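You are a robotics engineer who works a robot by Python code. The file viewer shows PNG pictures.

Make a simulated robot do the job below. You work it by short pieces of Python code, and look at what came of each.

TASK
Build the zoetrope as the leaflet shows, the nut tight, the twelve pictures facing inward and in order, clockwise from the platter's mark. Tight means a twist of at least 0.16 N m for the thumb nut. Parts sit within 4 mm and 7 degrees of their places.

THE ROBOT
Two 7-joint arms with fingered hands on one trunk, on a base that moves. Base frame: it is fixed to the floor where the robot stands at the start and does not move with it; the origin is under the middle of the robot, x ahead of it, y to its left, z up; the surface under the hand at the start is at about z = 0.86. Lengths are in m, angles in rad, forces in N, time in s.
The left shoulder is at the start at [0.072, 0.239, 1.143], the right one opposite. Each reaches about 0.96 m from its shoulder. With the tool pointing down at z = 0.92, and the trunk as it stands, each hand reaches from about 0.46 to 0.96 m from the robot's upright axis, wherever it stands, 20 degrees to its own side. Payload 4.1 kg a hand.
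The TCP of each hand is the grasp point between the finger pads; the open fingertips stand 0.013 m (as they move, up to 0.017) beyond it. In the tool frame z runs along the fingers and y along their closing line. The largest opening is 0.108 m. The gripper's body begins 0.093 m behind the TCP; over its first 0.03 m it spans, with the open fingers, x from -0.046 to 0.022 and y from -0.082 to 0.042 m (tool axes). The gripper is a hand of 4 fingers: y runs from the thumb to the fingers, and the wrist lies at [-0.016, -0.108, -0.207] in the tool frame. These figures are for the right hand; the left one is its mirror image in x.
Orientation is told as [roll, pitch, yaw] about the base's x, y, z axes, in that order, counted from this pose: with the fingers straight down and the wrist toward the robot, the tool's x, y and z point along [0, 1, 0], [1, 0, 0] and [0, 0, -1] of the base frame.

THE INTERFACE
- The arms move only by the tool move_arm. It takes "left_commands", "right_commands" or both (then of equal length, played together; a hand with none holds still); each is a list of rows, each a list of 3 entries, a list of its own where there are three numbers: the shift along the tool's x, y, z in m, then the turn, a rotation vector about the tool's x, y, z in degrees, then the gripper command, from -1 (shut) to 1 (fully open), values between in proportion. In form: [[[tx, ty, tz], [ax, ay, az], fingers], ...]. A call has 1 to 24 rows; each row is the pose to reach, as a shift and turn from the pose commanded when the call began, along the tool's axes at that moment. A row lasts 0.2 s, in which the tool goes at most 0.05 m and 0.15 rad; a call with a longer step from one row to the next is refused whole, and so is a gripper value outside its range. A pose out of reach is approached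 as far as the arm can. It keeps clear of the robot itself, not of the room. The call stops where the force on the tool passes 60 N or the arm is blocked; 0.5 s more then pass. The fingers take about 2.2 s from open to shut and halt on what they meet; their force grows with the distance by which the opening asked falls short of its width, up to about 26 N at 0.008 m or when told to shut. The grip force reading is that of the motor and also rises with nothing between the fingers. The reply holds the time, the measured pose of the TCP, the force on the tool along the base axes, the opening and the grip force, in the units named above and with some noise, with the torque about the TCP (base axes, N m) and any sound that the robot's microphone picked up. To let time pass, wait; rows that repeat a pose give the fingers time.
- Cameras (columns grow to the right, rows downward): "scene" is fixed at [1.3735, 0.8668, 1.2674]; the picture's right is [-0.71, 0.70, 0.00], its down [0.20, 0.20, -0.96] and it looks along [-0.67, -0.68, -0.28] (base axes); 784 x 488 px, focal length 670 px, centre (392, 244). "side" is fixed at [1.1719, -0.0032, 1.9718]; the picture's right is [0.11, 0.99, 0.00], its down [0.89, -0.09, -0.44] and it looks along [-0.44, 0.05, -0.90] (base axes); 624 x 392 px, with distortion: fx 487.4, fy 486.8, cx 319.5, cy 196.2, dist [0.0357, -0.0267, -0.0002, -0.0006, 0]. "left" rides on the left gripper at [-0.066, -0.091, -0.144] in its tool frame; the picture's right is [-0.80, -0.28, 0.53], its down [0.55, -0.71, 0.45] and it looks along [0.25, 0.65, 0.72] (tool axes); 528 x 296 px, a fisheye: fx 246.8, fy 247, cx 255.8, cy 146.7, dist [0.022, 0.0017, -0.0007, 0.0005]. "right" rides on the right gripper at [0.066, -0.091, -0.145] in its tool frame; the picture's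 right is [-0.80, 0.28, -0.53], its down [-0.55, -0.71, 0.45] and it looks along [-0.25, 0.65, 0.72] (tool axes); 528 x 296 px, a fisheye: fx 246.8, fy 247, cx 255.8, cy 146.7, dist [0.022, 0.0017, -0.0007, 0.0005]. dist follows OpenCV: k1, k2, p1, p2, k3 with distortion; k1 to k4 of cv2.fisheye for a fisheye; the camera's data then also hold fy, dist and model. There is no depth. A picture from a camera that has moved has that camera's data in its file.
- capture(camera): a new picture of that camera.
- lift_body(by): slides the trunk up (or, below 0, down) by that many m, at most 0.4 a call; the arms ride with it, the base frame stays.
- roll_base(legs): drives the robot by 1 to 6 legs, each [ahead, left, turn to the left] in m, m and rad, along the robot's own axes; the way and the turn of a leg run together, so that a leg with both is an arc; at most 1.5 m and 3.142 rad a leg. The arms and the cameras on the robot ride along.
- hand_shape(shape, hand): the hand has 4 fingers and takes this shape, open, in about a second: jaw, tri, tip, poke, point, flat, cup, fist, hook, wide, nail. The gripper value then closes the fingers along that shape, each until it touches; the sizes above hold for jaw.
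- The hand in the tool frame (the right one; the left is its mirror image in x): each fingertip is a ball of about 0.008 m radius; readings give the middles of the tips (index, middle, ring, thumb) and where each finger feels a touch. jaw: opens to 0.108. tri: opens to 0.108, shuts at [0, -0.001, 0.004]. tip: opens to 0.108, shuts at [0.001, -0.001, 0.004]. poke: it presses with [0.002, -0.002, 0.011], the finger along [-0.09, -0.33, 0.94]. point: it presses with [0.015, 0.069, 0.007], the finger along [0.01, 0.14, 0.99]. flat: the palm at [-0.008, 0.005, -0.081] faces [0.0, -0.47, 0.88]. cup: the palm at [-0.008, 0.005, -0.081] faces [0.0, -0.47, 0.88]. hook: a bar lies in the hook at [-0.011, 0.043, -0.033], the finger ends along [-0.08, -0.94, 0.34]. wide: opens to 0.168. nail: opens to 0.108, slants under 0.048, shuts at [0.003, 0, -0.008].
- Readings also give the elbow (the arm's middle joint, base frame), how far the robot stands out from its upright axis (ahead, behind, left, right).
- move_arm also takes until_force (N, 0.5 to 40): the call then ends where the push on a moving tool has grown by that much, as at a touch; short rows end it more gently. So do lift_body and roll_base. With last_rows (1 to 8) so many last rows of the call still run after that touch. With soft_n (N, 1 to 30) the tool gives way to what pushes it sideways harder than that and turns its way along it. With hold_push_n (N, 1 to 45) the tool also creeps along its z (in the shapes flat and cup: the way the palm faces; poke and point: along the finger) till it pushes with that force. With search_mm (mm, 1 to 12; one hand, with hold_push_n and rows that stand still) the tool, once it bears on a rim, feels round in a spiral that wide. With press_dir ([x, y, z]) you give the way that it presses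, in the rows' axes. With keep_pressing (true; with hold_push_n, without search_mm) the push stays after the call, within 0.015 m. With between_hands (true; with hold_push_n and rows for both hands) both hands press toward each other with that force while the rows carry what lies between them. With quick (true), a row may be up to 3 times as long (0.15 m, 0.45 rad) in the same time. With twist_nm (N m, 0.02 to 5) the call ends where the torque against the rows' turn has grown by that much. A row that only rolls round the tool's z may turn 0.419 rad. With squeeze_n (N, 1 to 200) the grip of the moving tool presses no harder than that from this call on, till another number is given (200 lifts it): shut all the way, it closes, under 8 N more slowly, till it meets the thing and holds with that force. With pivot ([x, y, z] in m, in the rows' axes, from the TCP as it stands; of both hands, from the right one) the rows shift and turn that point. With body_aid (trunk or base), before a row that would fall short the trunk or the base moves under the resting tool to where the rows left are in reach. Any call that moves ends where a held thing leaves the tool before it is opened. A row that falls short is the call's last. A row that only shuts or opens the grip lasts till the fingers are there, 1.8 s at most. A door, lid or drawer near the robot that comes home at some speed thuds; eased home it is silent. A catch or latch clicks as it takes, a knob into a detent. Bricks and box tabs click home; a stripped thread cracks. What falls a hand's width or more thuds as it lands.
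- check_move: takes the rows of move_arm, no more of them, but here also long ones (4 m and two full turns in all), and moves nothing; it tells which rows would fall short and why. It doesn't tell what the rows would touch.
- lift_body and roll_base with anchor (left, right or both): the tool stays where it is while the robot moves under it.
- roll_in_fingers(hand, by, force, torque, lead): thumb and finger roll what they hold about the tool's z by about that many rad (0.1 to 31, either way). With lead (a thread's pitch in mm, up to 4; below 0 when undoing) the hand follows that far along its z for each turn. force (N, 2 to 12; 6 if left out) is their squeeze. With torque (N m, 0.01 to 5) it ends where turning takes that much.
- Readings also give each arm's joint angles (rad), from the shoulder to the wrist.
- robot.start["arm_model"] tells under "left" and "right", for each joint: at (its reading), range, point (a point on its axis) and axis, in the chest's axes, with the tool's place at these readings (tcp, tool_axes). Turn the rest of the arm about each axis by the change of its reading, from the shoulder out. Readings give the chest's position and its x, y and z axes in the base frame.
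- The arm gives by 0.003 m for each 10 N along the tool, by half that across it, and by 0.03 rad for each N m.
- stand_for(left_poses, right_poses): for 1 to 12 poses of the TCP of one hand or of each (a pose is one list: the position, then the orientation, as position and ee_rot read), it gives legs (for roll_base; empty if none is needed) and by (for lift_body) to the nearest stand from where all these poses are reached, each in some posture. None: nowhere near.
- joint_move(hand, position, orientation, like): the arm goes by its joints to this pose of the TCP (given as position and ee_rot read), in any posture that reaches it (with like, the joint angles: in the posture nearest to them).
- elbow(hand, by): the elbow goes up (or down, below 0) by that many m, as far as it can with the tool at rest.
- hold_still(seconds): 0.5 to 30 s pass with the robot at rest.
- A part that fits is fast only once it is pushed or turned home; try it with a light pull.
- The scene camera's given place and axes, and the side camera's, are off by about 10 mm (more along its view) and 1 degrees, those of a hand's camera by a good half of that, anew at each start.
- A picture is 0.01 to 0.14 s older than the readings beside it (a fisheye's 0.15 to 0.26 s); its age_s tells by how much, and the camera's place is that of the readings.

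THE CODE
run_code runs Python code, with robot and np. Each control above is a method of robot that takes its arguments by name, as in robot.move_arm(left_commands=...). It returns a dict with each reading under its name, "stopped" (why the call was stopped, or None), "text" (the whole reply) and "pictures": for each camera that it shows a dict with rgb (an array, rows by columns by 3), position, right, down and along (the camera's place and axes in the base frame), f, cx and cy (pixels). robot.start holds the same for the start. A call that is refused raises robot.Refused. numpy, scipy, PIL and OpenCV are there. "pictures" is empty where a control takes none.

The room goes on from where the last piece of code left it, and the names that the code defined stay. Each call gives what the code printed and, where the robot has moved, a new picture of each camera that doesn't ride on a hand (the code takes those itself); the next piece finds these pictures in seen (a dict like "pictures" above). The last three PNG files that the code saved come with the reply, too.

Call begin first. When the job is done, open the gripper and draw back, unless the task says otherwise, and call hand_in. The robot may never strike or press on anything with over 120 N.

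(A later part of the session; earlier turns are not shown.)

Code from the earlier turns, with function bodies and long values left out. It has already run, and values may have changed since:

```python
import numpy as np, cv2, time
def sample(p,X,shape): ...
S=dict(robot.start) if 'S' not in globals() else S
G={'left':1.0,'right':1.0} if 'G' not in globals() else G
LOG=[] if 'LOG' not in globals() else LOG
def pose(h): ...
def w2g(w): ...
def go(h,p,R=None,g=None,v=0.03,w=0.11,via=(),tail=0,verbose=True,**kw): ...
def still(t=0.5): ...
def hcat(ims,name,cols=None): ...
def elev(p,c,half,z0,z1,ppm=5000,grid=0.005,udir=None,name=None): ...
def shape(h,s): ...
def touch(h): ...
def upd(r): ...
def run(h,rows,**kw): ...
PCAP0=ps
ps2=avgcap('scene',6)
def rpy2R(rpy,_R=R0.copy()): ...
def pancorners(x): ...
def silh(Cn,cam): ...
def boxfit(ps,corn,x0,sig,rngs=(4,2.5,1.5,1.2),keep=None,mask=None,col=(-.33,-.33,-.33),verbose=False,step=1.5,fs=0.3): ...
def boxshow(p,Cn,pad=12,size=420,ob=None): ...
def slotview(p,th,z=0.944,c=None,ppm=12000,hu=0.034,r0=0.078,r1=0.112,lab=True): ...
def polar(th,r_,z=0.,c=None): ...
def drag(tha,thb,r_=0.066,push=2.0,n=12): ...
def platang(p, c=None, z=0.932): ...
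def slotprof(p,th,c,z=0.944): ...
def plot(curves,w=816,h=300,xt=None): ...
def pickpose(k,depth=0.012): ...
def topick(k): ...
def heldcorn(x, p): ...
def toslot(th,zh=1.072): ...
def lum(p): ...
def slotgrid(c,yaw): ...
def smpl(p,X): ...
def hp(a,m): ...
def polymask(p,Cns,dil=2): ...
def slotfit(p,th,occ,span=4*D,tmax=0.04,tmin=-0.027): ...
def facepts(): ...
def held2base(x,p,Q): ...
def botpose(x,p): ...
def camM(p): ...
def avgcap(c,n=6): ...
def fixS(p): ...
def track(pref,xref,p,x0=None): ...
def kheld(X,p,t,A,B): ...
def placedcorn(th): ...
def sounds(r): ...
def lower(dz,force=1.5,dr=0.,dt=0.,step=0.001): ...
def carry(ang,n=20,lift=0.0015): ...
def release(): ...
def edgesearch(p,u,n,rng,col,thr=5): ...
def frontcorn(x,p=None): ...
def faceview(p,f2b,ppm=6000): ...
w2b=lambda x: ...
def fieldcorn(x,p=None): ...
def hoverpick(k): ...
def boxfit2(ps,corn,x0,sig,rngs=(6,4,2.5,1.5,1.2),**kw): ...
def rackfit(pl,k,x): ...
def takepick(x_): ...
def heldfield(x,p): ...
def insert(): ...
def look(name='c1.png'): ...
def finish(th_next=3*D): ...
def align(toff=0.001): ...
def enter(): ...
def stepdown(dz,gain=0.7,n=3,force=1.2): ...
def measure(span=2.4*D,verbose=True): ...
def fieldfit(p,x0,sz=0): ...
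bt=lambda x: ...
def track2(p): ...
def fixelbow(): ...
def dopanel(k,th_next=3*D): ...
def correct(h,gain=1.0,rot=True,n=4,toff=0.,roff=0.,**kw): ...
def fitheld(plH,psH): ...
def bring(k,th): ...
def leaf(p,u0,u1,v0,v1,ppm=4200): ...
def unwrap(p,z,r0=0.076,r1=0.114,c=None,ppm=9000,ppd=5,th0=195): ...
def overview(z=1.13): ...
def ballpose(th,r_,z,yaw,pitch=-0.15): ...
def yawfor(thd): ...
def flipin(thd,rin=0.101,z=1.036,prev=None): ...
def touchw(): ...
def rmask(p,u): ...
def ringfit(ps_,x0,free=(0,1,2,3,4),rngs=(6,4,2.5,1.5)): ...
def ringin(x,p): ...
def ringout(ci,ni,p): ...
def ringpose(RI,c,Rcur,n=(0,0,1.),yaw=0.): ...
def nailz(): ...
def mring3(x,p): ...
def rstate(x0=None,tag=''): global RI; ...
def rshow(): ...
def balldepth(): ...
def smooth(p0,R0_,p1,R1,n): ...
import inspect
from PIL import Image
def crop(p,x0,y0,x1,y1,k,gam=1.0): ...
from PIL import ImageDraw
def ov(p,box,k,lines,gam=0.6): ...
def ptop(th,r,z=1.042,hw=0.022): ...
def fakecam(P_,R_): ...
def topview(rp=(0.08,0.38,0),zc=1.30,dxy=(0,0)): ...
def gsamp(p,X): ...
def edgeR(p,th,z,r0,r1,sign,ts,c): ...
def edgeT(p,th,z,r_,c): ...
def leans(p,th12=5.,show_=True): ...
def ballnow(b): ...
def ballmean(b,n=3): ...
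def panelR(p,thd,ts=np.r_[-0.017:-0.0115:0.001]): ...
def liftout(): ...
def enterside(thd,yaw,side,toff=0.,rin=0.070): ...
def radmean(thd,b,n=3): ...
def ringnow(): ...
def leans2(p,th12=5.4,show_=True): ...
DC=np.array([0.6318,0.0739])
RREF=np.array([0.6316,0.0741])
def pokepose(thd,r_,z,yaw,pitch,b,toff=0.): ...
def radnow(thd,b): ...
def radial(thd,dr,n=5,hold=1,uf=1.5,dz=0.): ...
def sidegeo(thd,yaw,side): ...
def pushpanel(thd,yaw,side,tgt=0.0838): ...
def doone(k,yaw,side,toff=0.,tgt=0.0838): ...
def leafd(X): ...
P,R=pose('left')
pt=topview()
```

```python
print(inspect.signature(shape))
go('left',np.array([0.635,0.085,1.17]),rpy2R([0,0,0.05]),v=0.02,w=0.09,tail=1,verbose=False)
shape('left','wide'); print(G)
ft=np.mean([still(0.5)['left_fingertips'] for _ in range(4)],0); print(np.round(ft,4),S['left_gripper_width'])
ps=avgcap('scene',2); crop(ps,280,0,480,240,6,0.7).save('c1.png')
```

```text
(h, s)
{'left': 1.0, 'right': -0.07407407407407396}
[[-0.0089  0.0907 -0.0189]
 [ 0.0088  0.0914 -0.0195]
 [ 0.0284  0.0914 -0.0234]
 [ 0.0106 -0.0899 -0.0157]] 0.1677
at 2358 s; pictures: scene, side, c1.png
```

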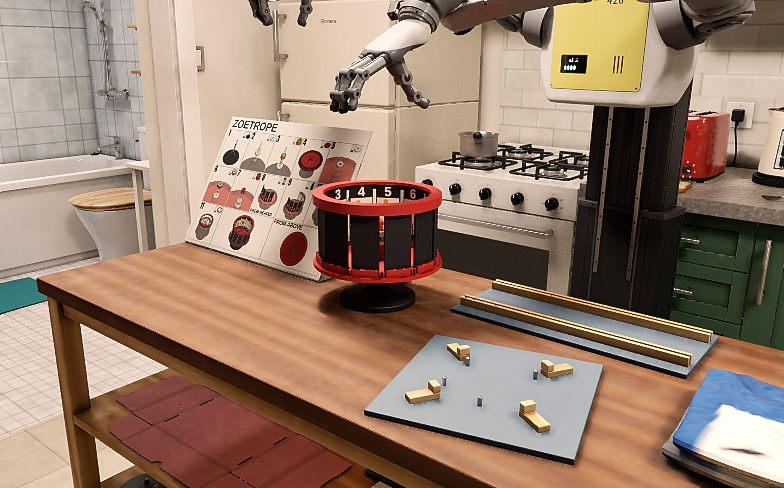

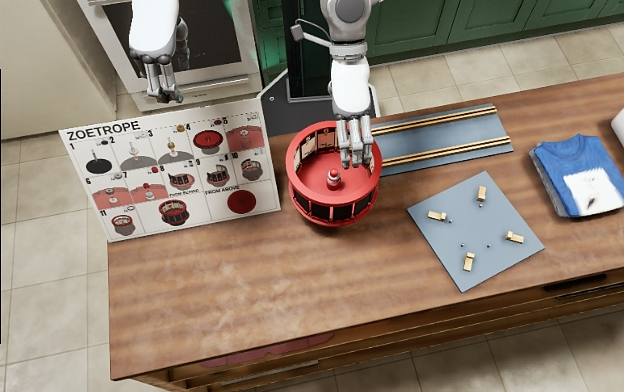

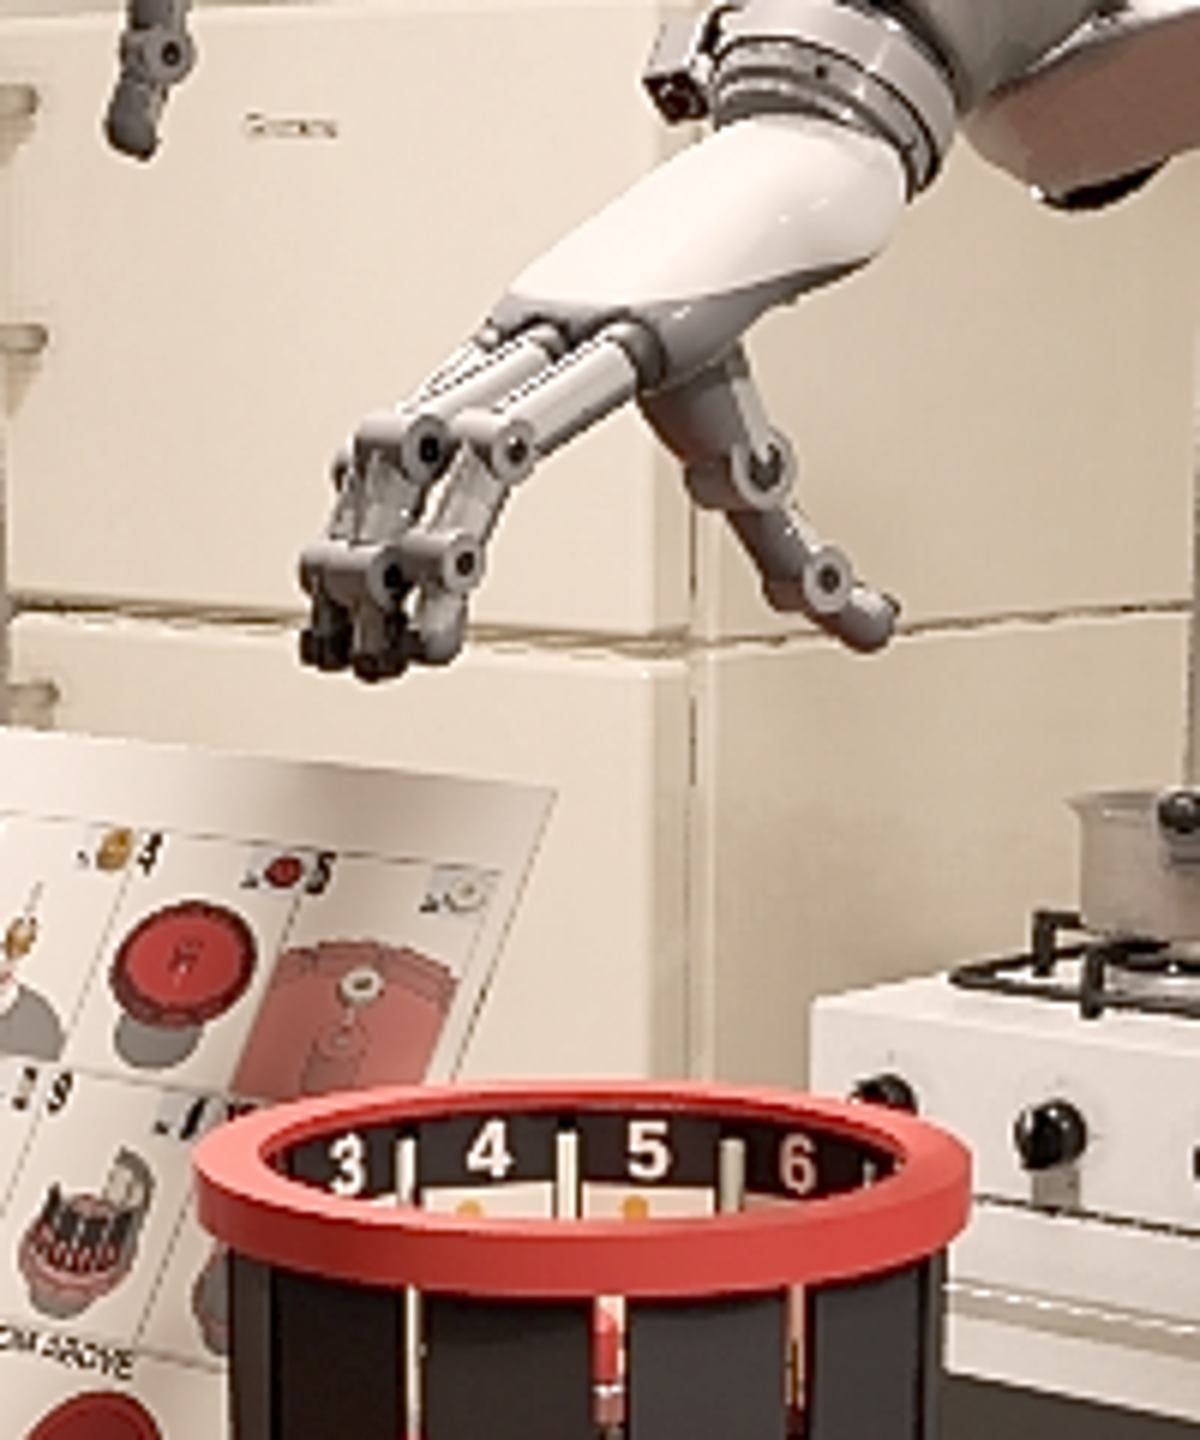

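```python
bW=(ft[3]+ft[:2].mean(0))/2; RC_=np.array([0.6320,0.0722])
Rw=rpy2R([0,0.019,0.03]); Pw=np.r_[RC_,1.061]-Rw@bW
go('left',Pw+[0,0,0.02],Rw,v=0.015,tail=1,verbose=False)
P,R=pose('left'); r=run('left',smooth(P,R,Pw,Rw,8)+[(Pw,Rw)]*2,until_force=1.5)
def tipsnow(n=3):
    v=[]
    for _ in range(n):
        still(0.5); P,R=pose('left'); v.append(P+ft@R.T)
    X=np.mean(v,0); d=X[:,:2]-RC_
    return np.c_[np.degrees(np.arctan2(d[:,1],d[:,0]))%360,np.hypot(*d.T)*1e3,(X[:,2]-0.008-1.0467)*1e3]
print(r['stopped']); print(np.round(tipsnow(),1))
ps=avgcap('scene',2); pl=avgcap('left',2); crop(ps,290,110,470,240,8,0.7).save('c1.png'); crop(pl,100,0,480,296,4,0.7).save('c2.png')
```

```text
None
[[352.2  90.2   6.9]
 [  3.5  89.7   7.4]
 [ 15.7  92.4  11.2]
 [178.8  91.8   6.5]]
at 2363 s; pictures: scene, side, c1.png, c2.png
```

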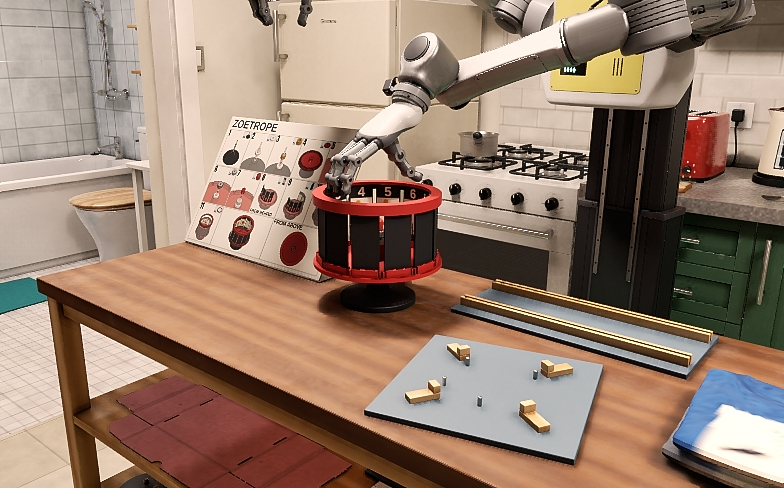

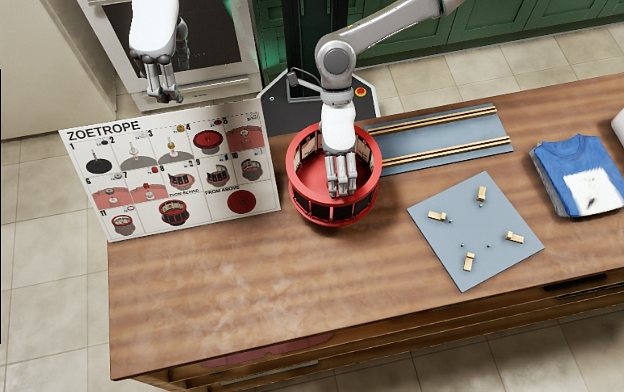

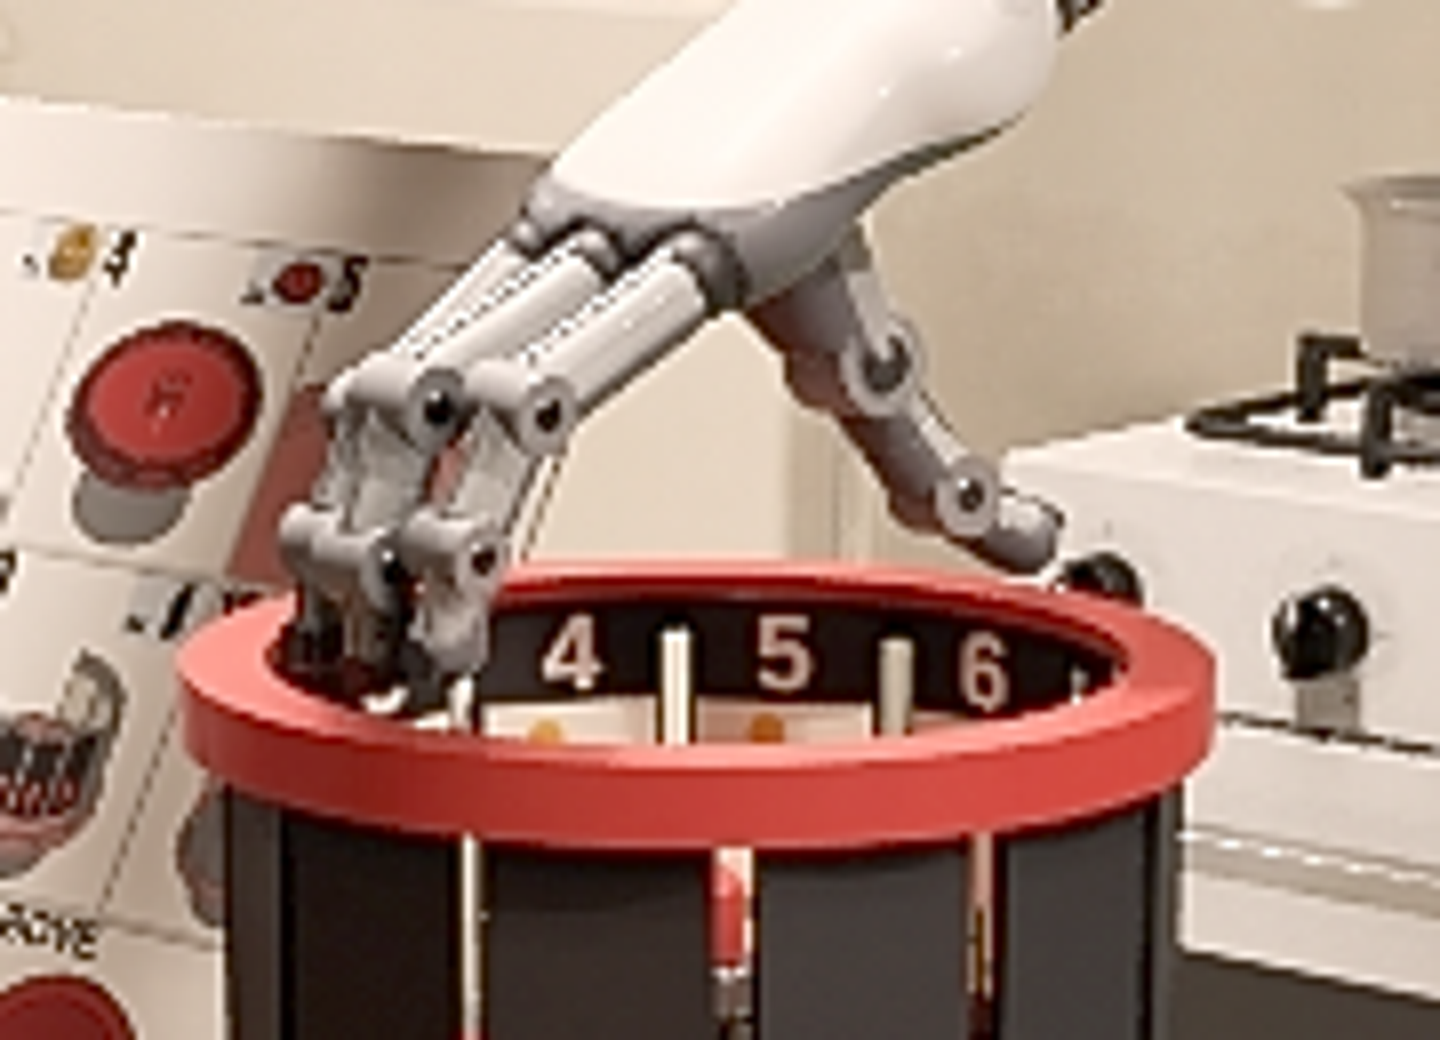

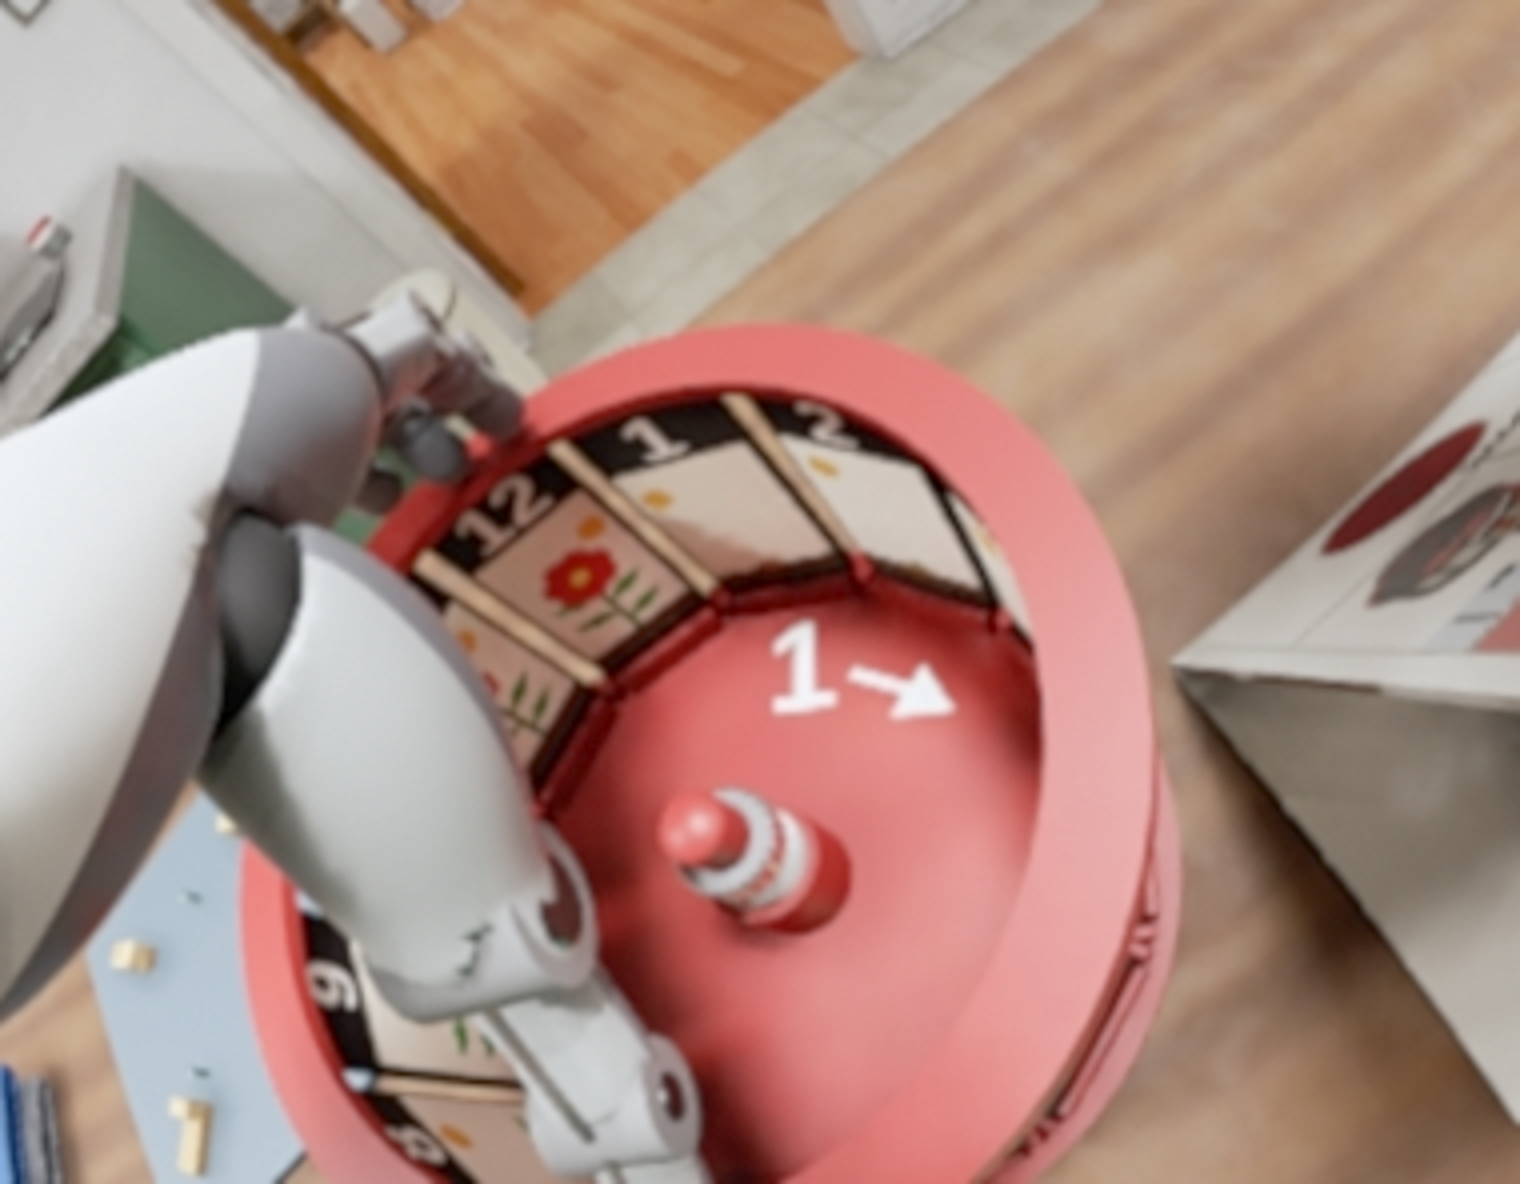

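```python
P,R=pose('left')
ds=[np.array([0.001*min(1,(i+1)/3),0,-0.001*(i+1)]) for i in range(10)]
r=upd(robot.move_arm(left_commands=[[list(R.T@d),[0,0,0],1.0] for d in ds],until_force=1.5))
print(r['stopped'],sounds(r),S['left_contact_force'],touch('left')); print(np.round(tipsnow(2),1),S['left_mean force'],touch('left'))
r=upd(robot.move_arm(left_commands=[[[0,0,0],[0,0,0],1.0]]*8,hold_push_n=4.0,press_dir=[0,0,1]))
print(r['stopped'],sounds(r),S['left_mean force'],S['left_contact_force'],S['left_torque'],touch('left'),S['left_position'],S['left_fingertips'])
print(ringnow())
ps=avgcap('scene',2); crop(ps,290,110,470,320,6,0.7).save('c1.png')
```

```text
stopped in row 8 (left hand): the force on the tool changed by as much as was asked; the commanded pose now lies on the row's line, as far along as the tool got ["stopped in row 8 (left hand): the force on the tool changed by as much as was asked; the commanded pose now lies on the row's line, as far along as the tool got"] [0.7, -0.4, 0.1] [None, None, None, [0.0096, -0.0896, -0.0082]]
[[353.5  91.6   1.8]
 [  4.6  91.6   2.3]
 [ 16.6  94.7   6.1]
 [177.3  90.2   1.3]] [0.08, -0.06, 0.05] None
None [] [0.08, 0.01, 3.48] [0.6, 0.3, 4.1] [0.03, -0.15, 0.0] [None, [0.0105, 0.0973, -0.0115], None, [0.0098, -0.0902, -0.0087]] [0.6313, 0.0673, 1.0366] [[-0.0089, 0.0907, -0.0189], [0.0099, 0.092, -0.0182], [0.0284, 0.0914, -0.0234], [0.0112, -0.0908, -0.0164]]
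[ 0.6326  0.073   1.0465 -0.0047  0.0152]
at 2369 s; pictures: scene, side, c1.png
```

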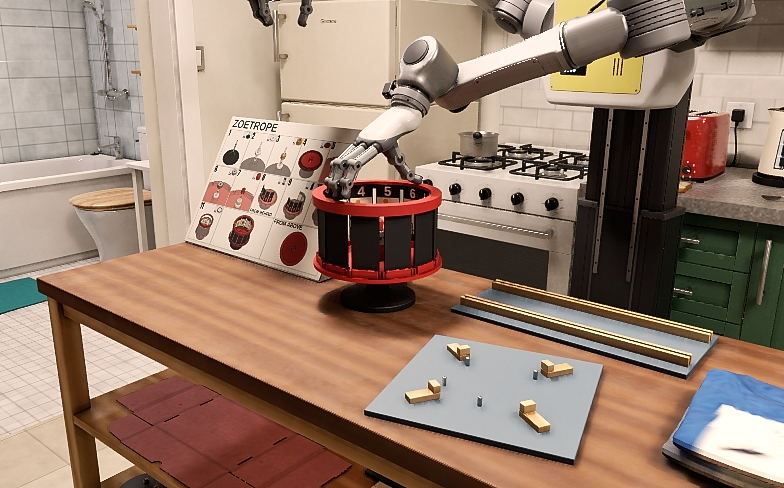

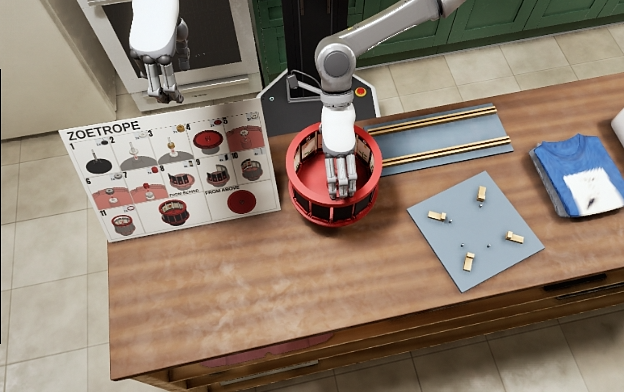

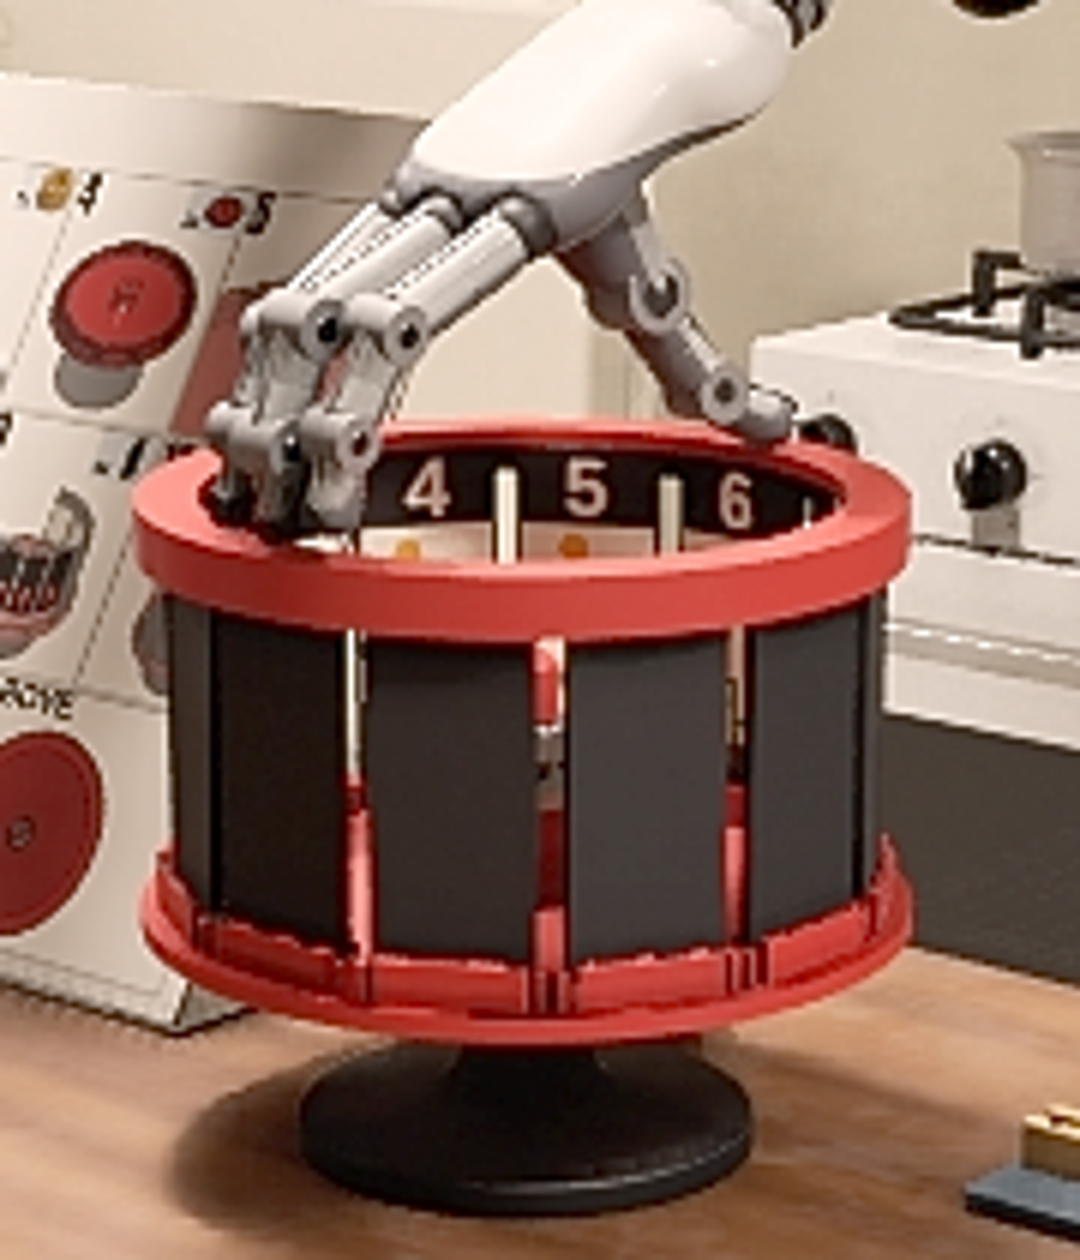

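```python
r=upd(robot.move_arm(left_commands=[[[0,0,0],[0,0,0],1.0]]*12,hold_push_n=10.0,press_dir=[0,0,1]))
print(r['stopped'],sounds(r),S['left_mean force'],S['left_contact_force'],S['left_torque'],touch('left'),S['left_position'])
print(ringnow())
P,R=pose('left')
r=upd(robot.move_arm(left_commands=[[list(R.T@np.array([0,0,dz])),[0,0,0],1.0] for dz in (0.0005,0.001,0.002,0.003,0.004,0.005,0.006,0.008,0.011,0.015,0.021,0.028,0.036,0.044,0.05)]))
print(r['stopped'],sounds(r),S['left_contact_force'],S['left_position'])
r=still(1.0); print(sounds(r)); x_=ringnow(); print(x_,np.round((x_[:2]-RREF)*1e3,1))
P,R=pose('left'); go('left',P+[0,0.02,0.06],R,v=0.02,verbose=False)
shape('left','tri'); G['left']=w2g(0.047); upd(robot.move_arm(left_commands=[[[0,0,0],[0,0,0],G['left']]]*2))
pt=topview(); xr,res,cc=leans2(pt)
```

```text
None [] [-0.07, 0.09, 9.44] [-0.3, 0.5, 9.9] [0.09, -0.18, -0.03] [None, [0.0112, 0.0964, -0.0112], None, [0.0109, -0.0907, -0.0097]] [0.6318, 0.0669, 1.0363]
[ 0.633   0.0725  1.0465 -0.004   0.0174]
None [] [0.4, -0.8, -0.1] [0.6317, 0.0671, 1.0813]
[]
[ 0.6309  0.0731  1.0467 -0.0067  0.0039] [-0.7 -1. ]
ring [0.6304 0.0734 1.0459] drum centre [0.6315 0.0748] ring offset mm [-1.  -1.3] th12 5.41
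 k  theta  r_fieldtop r_fieldbot lean foot
[[  1.  335.3  90.3  92.1  -1.6  92.7]
 [  2.  305.2  93.5  93.    0.4  92.8]
 [  3.  275.   93.4  92.8   0.5  92.6]
 [  4.  245.4  93.5  93.    0.4  92.8]
 [  5.  215.6  91.3  92.4  -1.   92.7]
 [  6.  185.6  92.5  92.7  -0.2  92.7]
 [  7.  155.3  92.9  92.6   0.3  92.5]
 [  8.  125.4  93.3  93.1   0.2  93. ]
 [  9.   95.6  93.3  93.1   0.2  93. ]
 [ 10.   65.3  93.   92.7   0.3  92.6]
 [ 11.   35.4  93.1  93.1   0.   93.1]
 [ 12.    5.7  92.8  93.   -0.1  93. ]]
at 2382 s; pictures: scene, side
```

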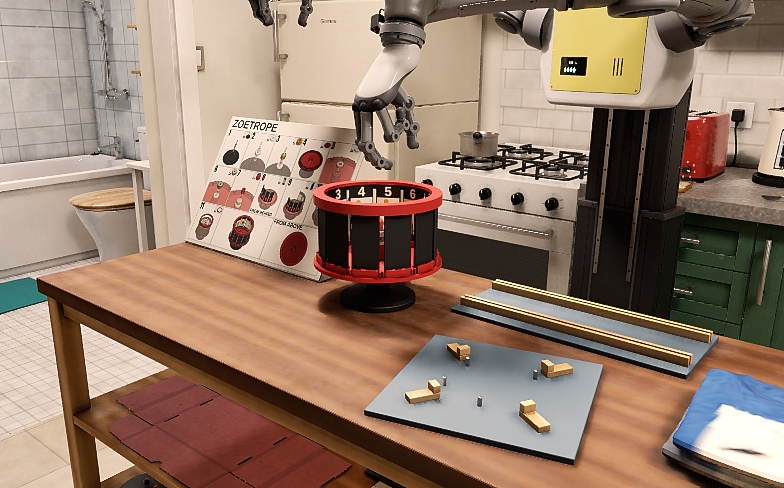

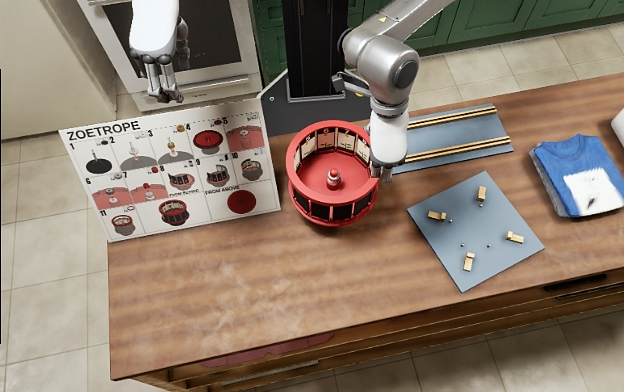

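```python
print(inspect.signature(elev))
def stackview(p,z0=0.925,z1=1.015,half=0.03,ppm=9000):
    d=np.array(p['position'])[:2]-DC; d/=np.linalg.norm(d); t=np.array([-d[1],d[0]])
    a_,z_=np.meshgrid(np.arange(-half,half,1/ppm),np.arange(z1,z0,-1/ppm))
    X=np.stack([DC[0]+a_*t[0],DC[1]+a_*t[1],z_],-1); im=Image.fromarray(sample(p,X,a_.shape)); dr=ImageDraw.Draw(im)
    for z in np.arange(0.93,z1,0.01): dr.text((2,(z1-z)*ppm-5),'%.2f'%z,fill=(255,255,0))
    return im
ims=[stackview(pl),stackview(PCAP0),stackview(ps2)]
hcat(ims,'c1.png')
doone(1,-0.35,'T',tgt=0.0856)
P,R=pose('left'); go('left',P+[-0.01,0.02,0.035],R,v=0.02,verbose=False)
pt=topview(); xr,res,cc=leans2(pt)
```

```text
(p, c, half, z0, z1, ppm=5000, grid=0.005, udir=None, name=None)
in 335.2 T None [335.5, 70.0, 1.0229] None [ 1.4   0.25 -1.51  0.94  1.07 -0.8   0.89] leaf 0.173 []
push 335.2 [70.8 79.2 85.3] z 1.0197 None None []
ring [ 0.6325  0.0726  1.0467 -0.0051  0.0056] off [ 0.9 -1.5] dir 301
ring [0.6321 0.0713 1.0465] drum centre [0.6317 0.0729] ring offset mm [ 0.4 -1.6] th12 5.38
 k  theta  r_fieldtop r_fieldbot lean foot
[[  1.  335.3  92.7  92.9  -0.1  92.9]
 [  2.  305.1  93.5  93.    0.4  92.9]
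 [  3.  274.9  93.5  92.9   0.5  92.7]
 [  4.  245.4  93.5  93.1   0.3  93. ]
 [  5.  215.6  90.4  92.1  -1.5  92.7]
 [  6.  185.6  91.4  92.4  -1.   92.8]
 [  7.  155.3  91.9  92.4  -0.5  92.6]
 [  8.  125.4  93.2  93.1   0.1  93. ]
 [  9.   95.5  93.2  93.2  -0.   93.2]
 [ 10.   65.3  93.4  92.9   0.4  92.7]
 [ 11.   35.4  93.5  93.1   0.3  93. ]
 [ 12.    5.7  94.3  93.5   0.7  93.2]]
at 2403 s; pictures: scene, side, c1.png
```

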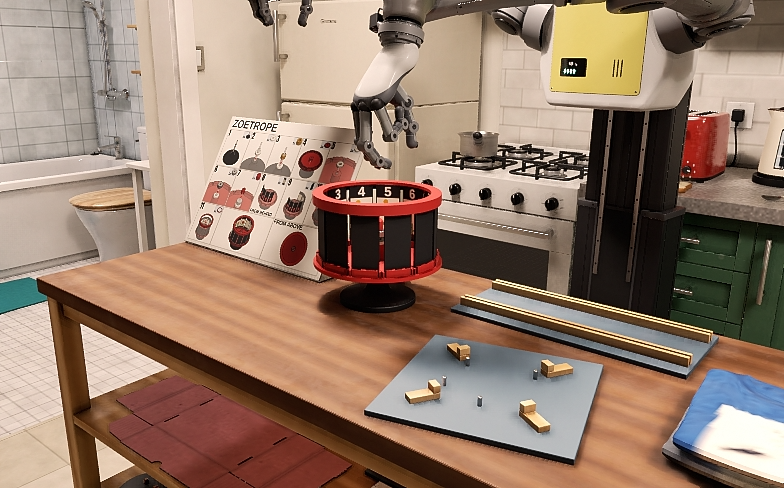

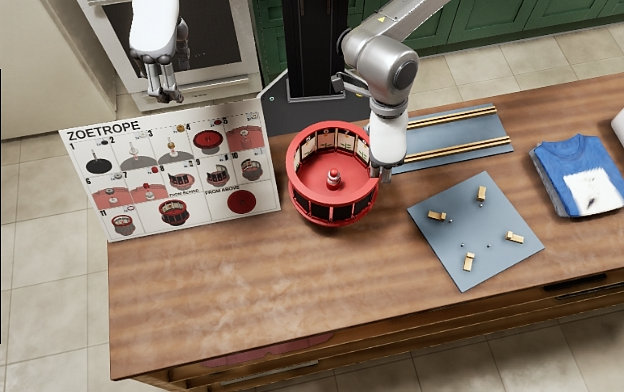

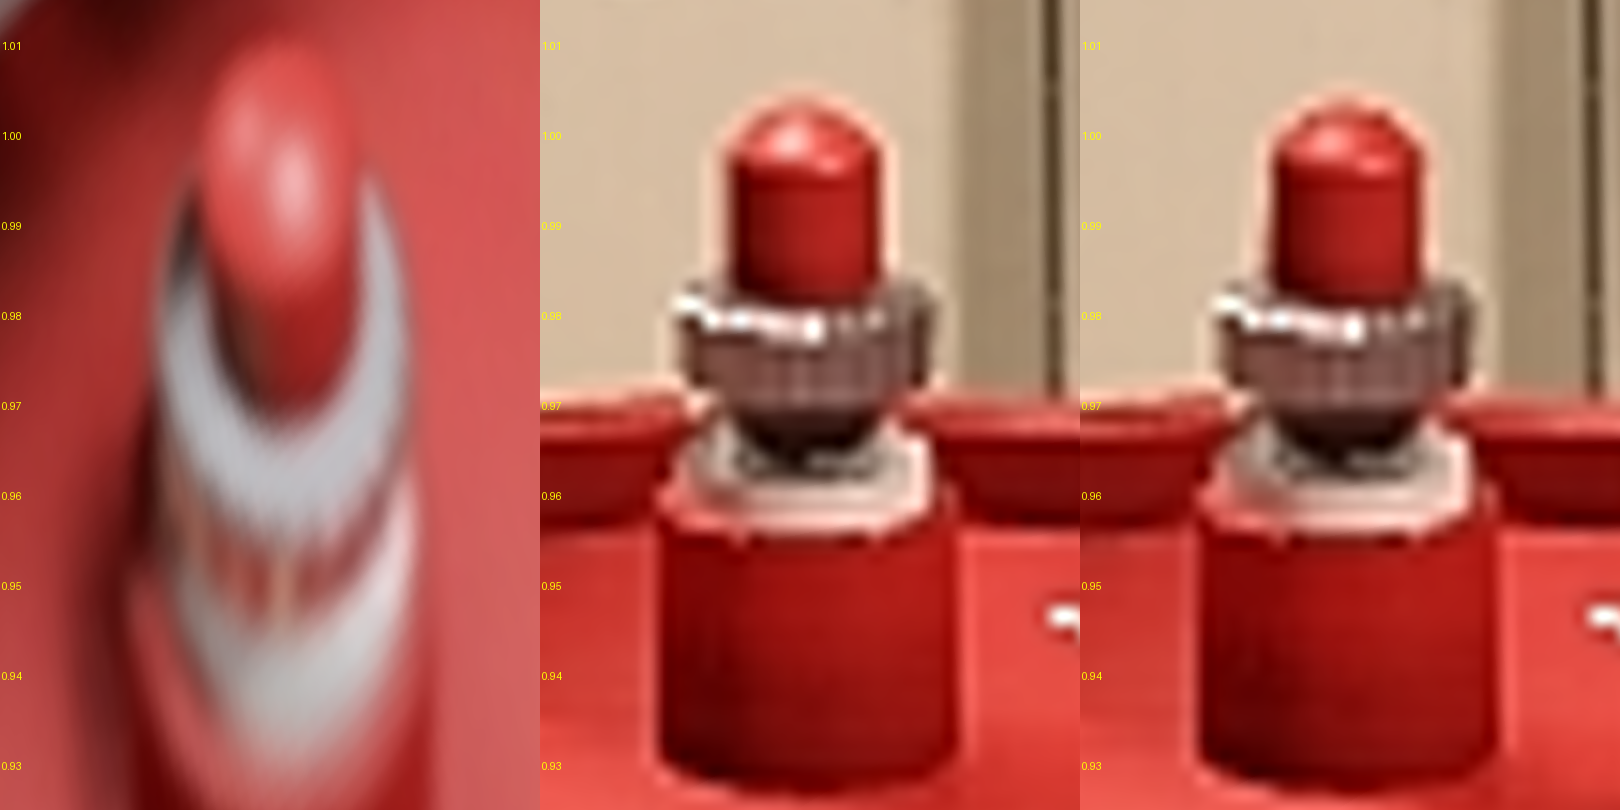

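```python
r=still(25.0); print(sounds(r))
pt=avgcap('left',5); xr,res,cc=leans2(pt)
crop(pt,235,55,485,296,5,0.7).save('c1.png')
go('left',np.array([0.60,0.36,1.22]),rpy2R([0,0,0]),via=[(np.array([0.66,0.20,1.20]),rpy2R([0,0.2,0]))],v=0.025,w=0.09,tail=1,verbose=False)
G['left']=1.0; G['right']=1.0
r=upd(robot.move_arm(left_commands=[[[0,0,0],[0,0,0],1.0]]*3,right_commands=[[[0,0,0],[0,0,0],1.0]]*3))
r=still(3.0); print(S['left_position'],S['right_position'],S['left_gripper_width'],S['right_gripper_width'],sounds(r))
print(ringnow())
st_=robot.start['pictures']; ps=avgcap('scene',2); pd=avgcap('side',2)
def im(a): return Image.fromarray(np.clip(np.array(a,float),0,255).astype(np.uint8))
hcat([im(st_['scene']['rgb']),im(ps['rgb'])],'c2.png'); hcat([im(st_['side']['rgb']).resize((936,588)),im(pd['rgb']).resize((936,588))],'c3.png')
```

```text
[]
ring [0.6322 0.0713 1.0465] drum centre [0.6318 0.0729] ring offset mm [ 0.4 -1.6] th12 5.37
 k  theta  r_fieldtop r_fieldbot lean foot
[[  1.  335.2  92.7  92.9  -0.1  92.9]
 [  2.  305.1  93.5  93.    0.4  92.8]
 [  3.  275.   93.5  93.    0.4  92.8]
 [  4.  245.4  93.5  93.1   0.4  92.9]
 [  5.  215.6  90.5  92.1  -1.5  92.6]
 [  6.  185.6  91.4  92.4  -0.9  92.7]
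 [  7.  155.3  91.9  92.5  -0.5  92.6]
 [  8.  125.4  93.2  93.    0.1  93. ]
 [  9.   95.5  93.2  93.1   0.1  93.1]
 [ 10.   65.3  93.4  93.    0.4  92.8]
 [ 11.   35.3  93.5  93.1   0.4  92.9]
 [ 12.    5.7  94.4  93.4   0.8  93.1]]
[0.6009, 0.3616, 1.2192] [0.615, -0.1942, 1.3233] 0.1054 0.1058 []
[ 0.6319  0.0728  1.0467 -0.0043  0.0071]
at 2436 s; pictures: scene, side, c1.png, c2.png, c3.png
```

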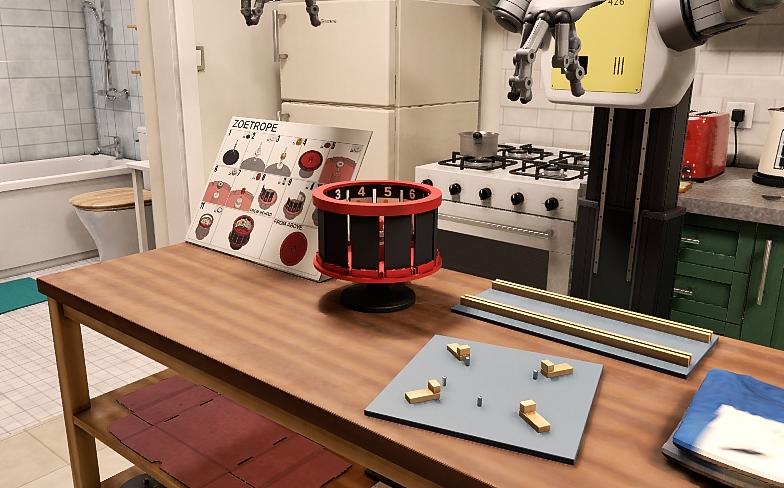

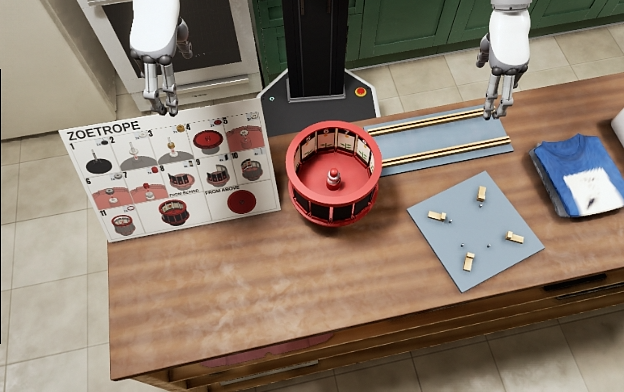

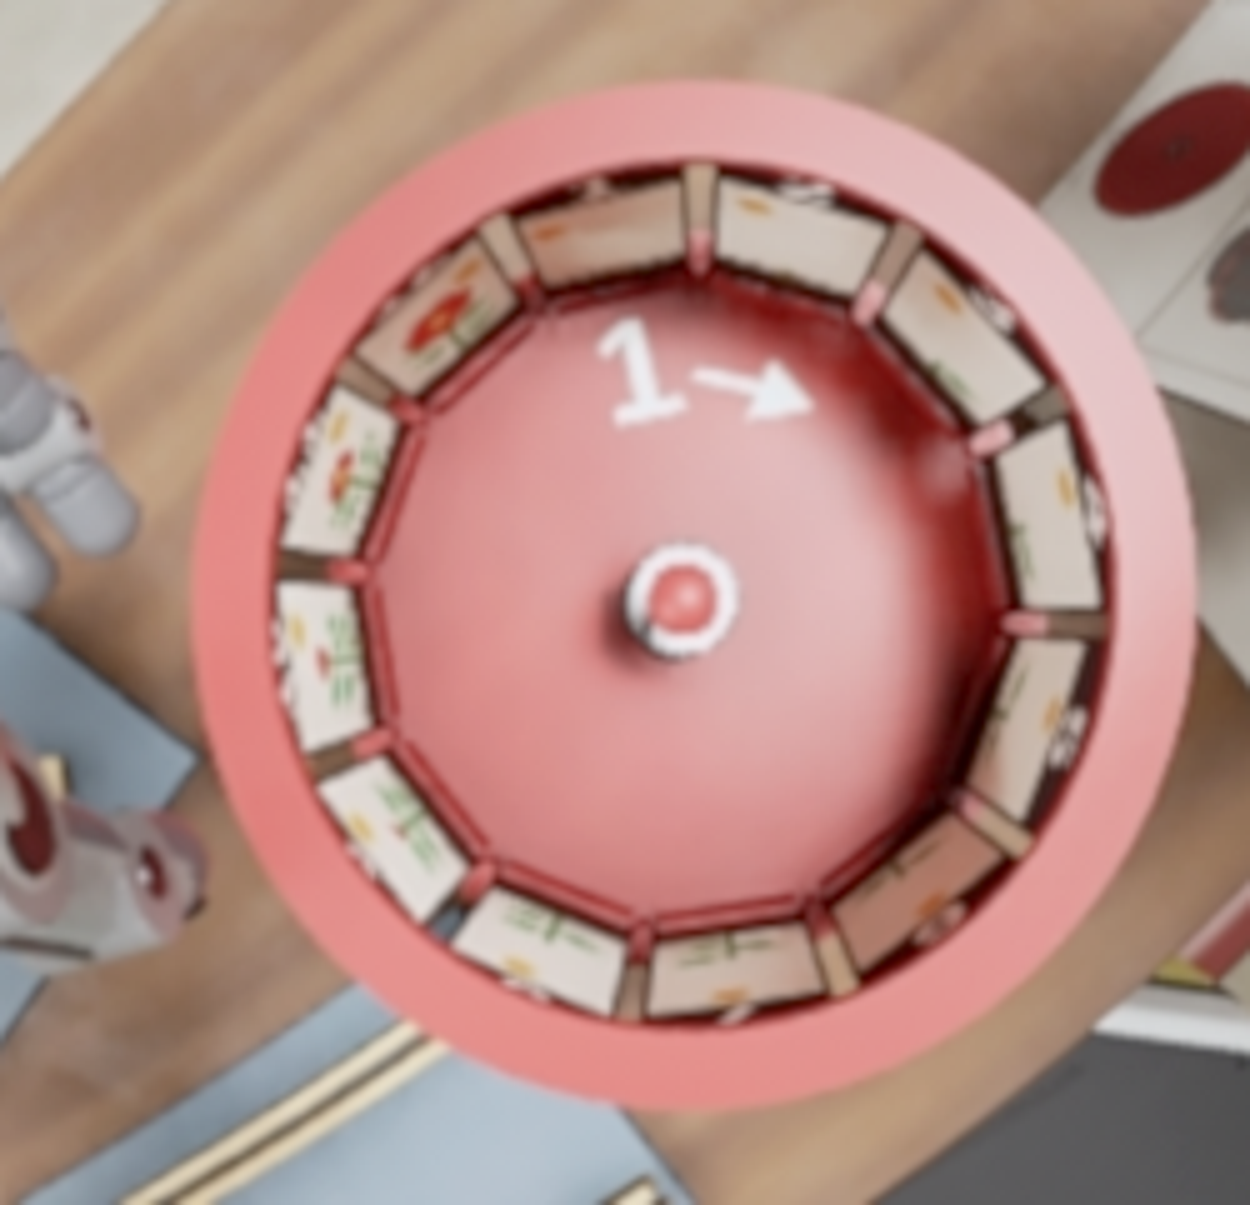

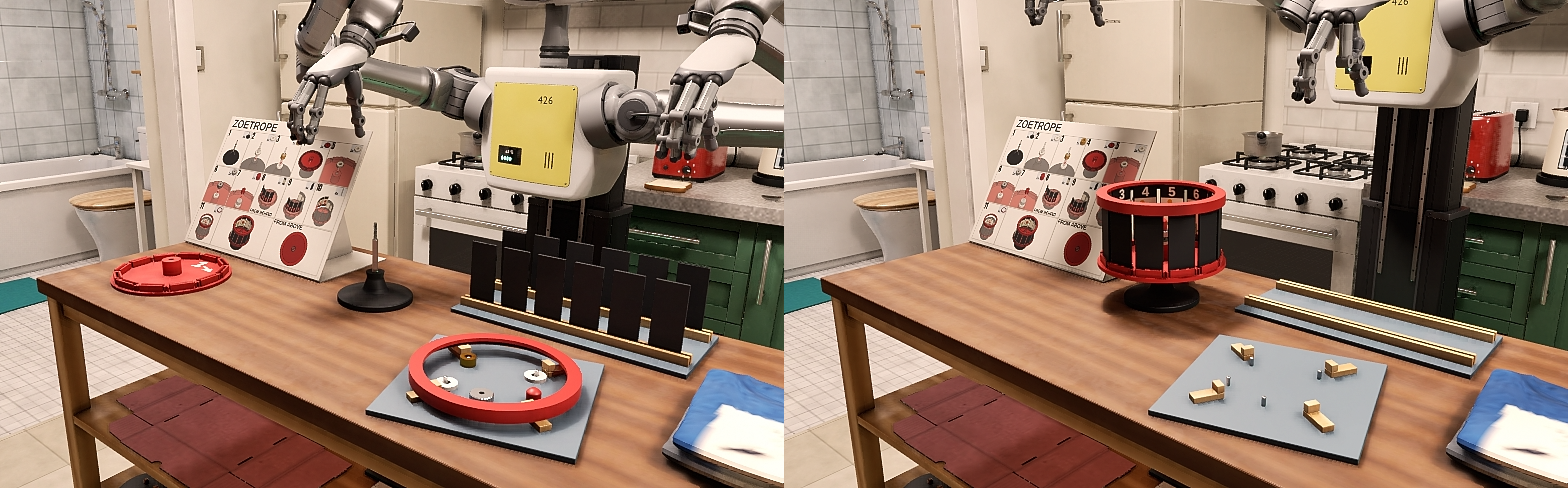

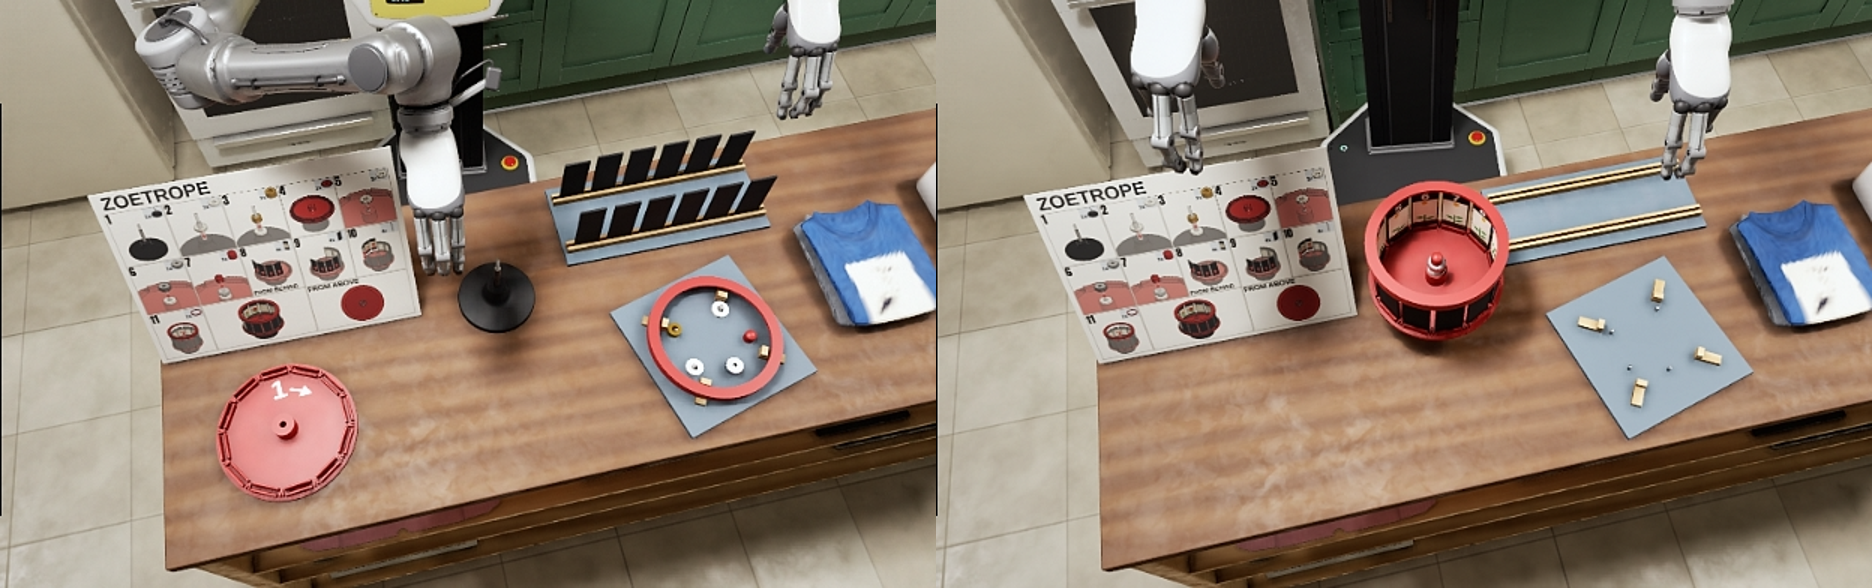

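Request:
hand_in()

```text
Handed in.
```

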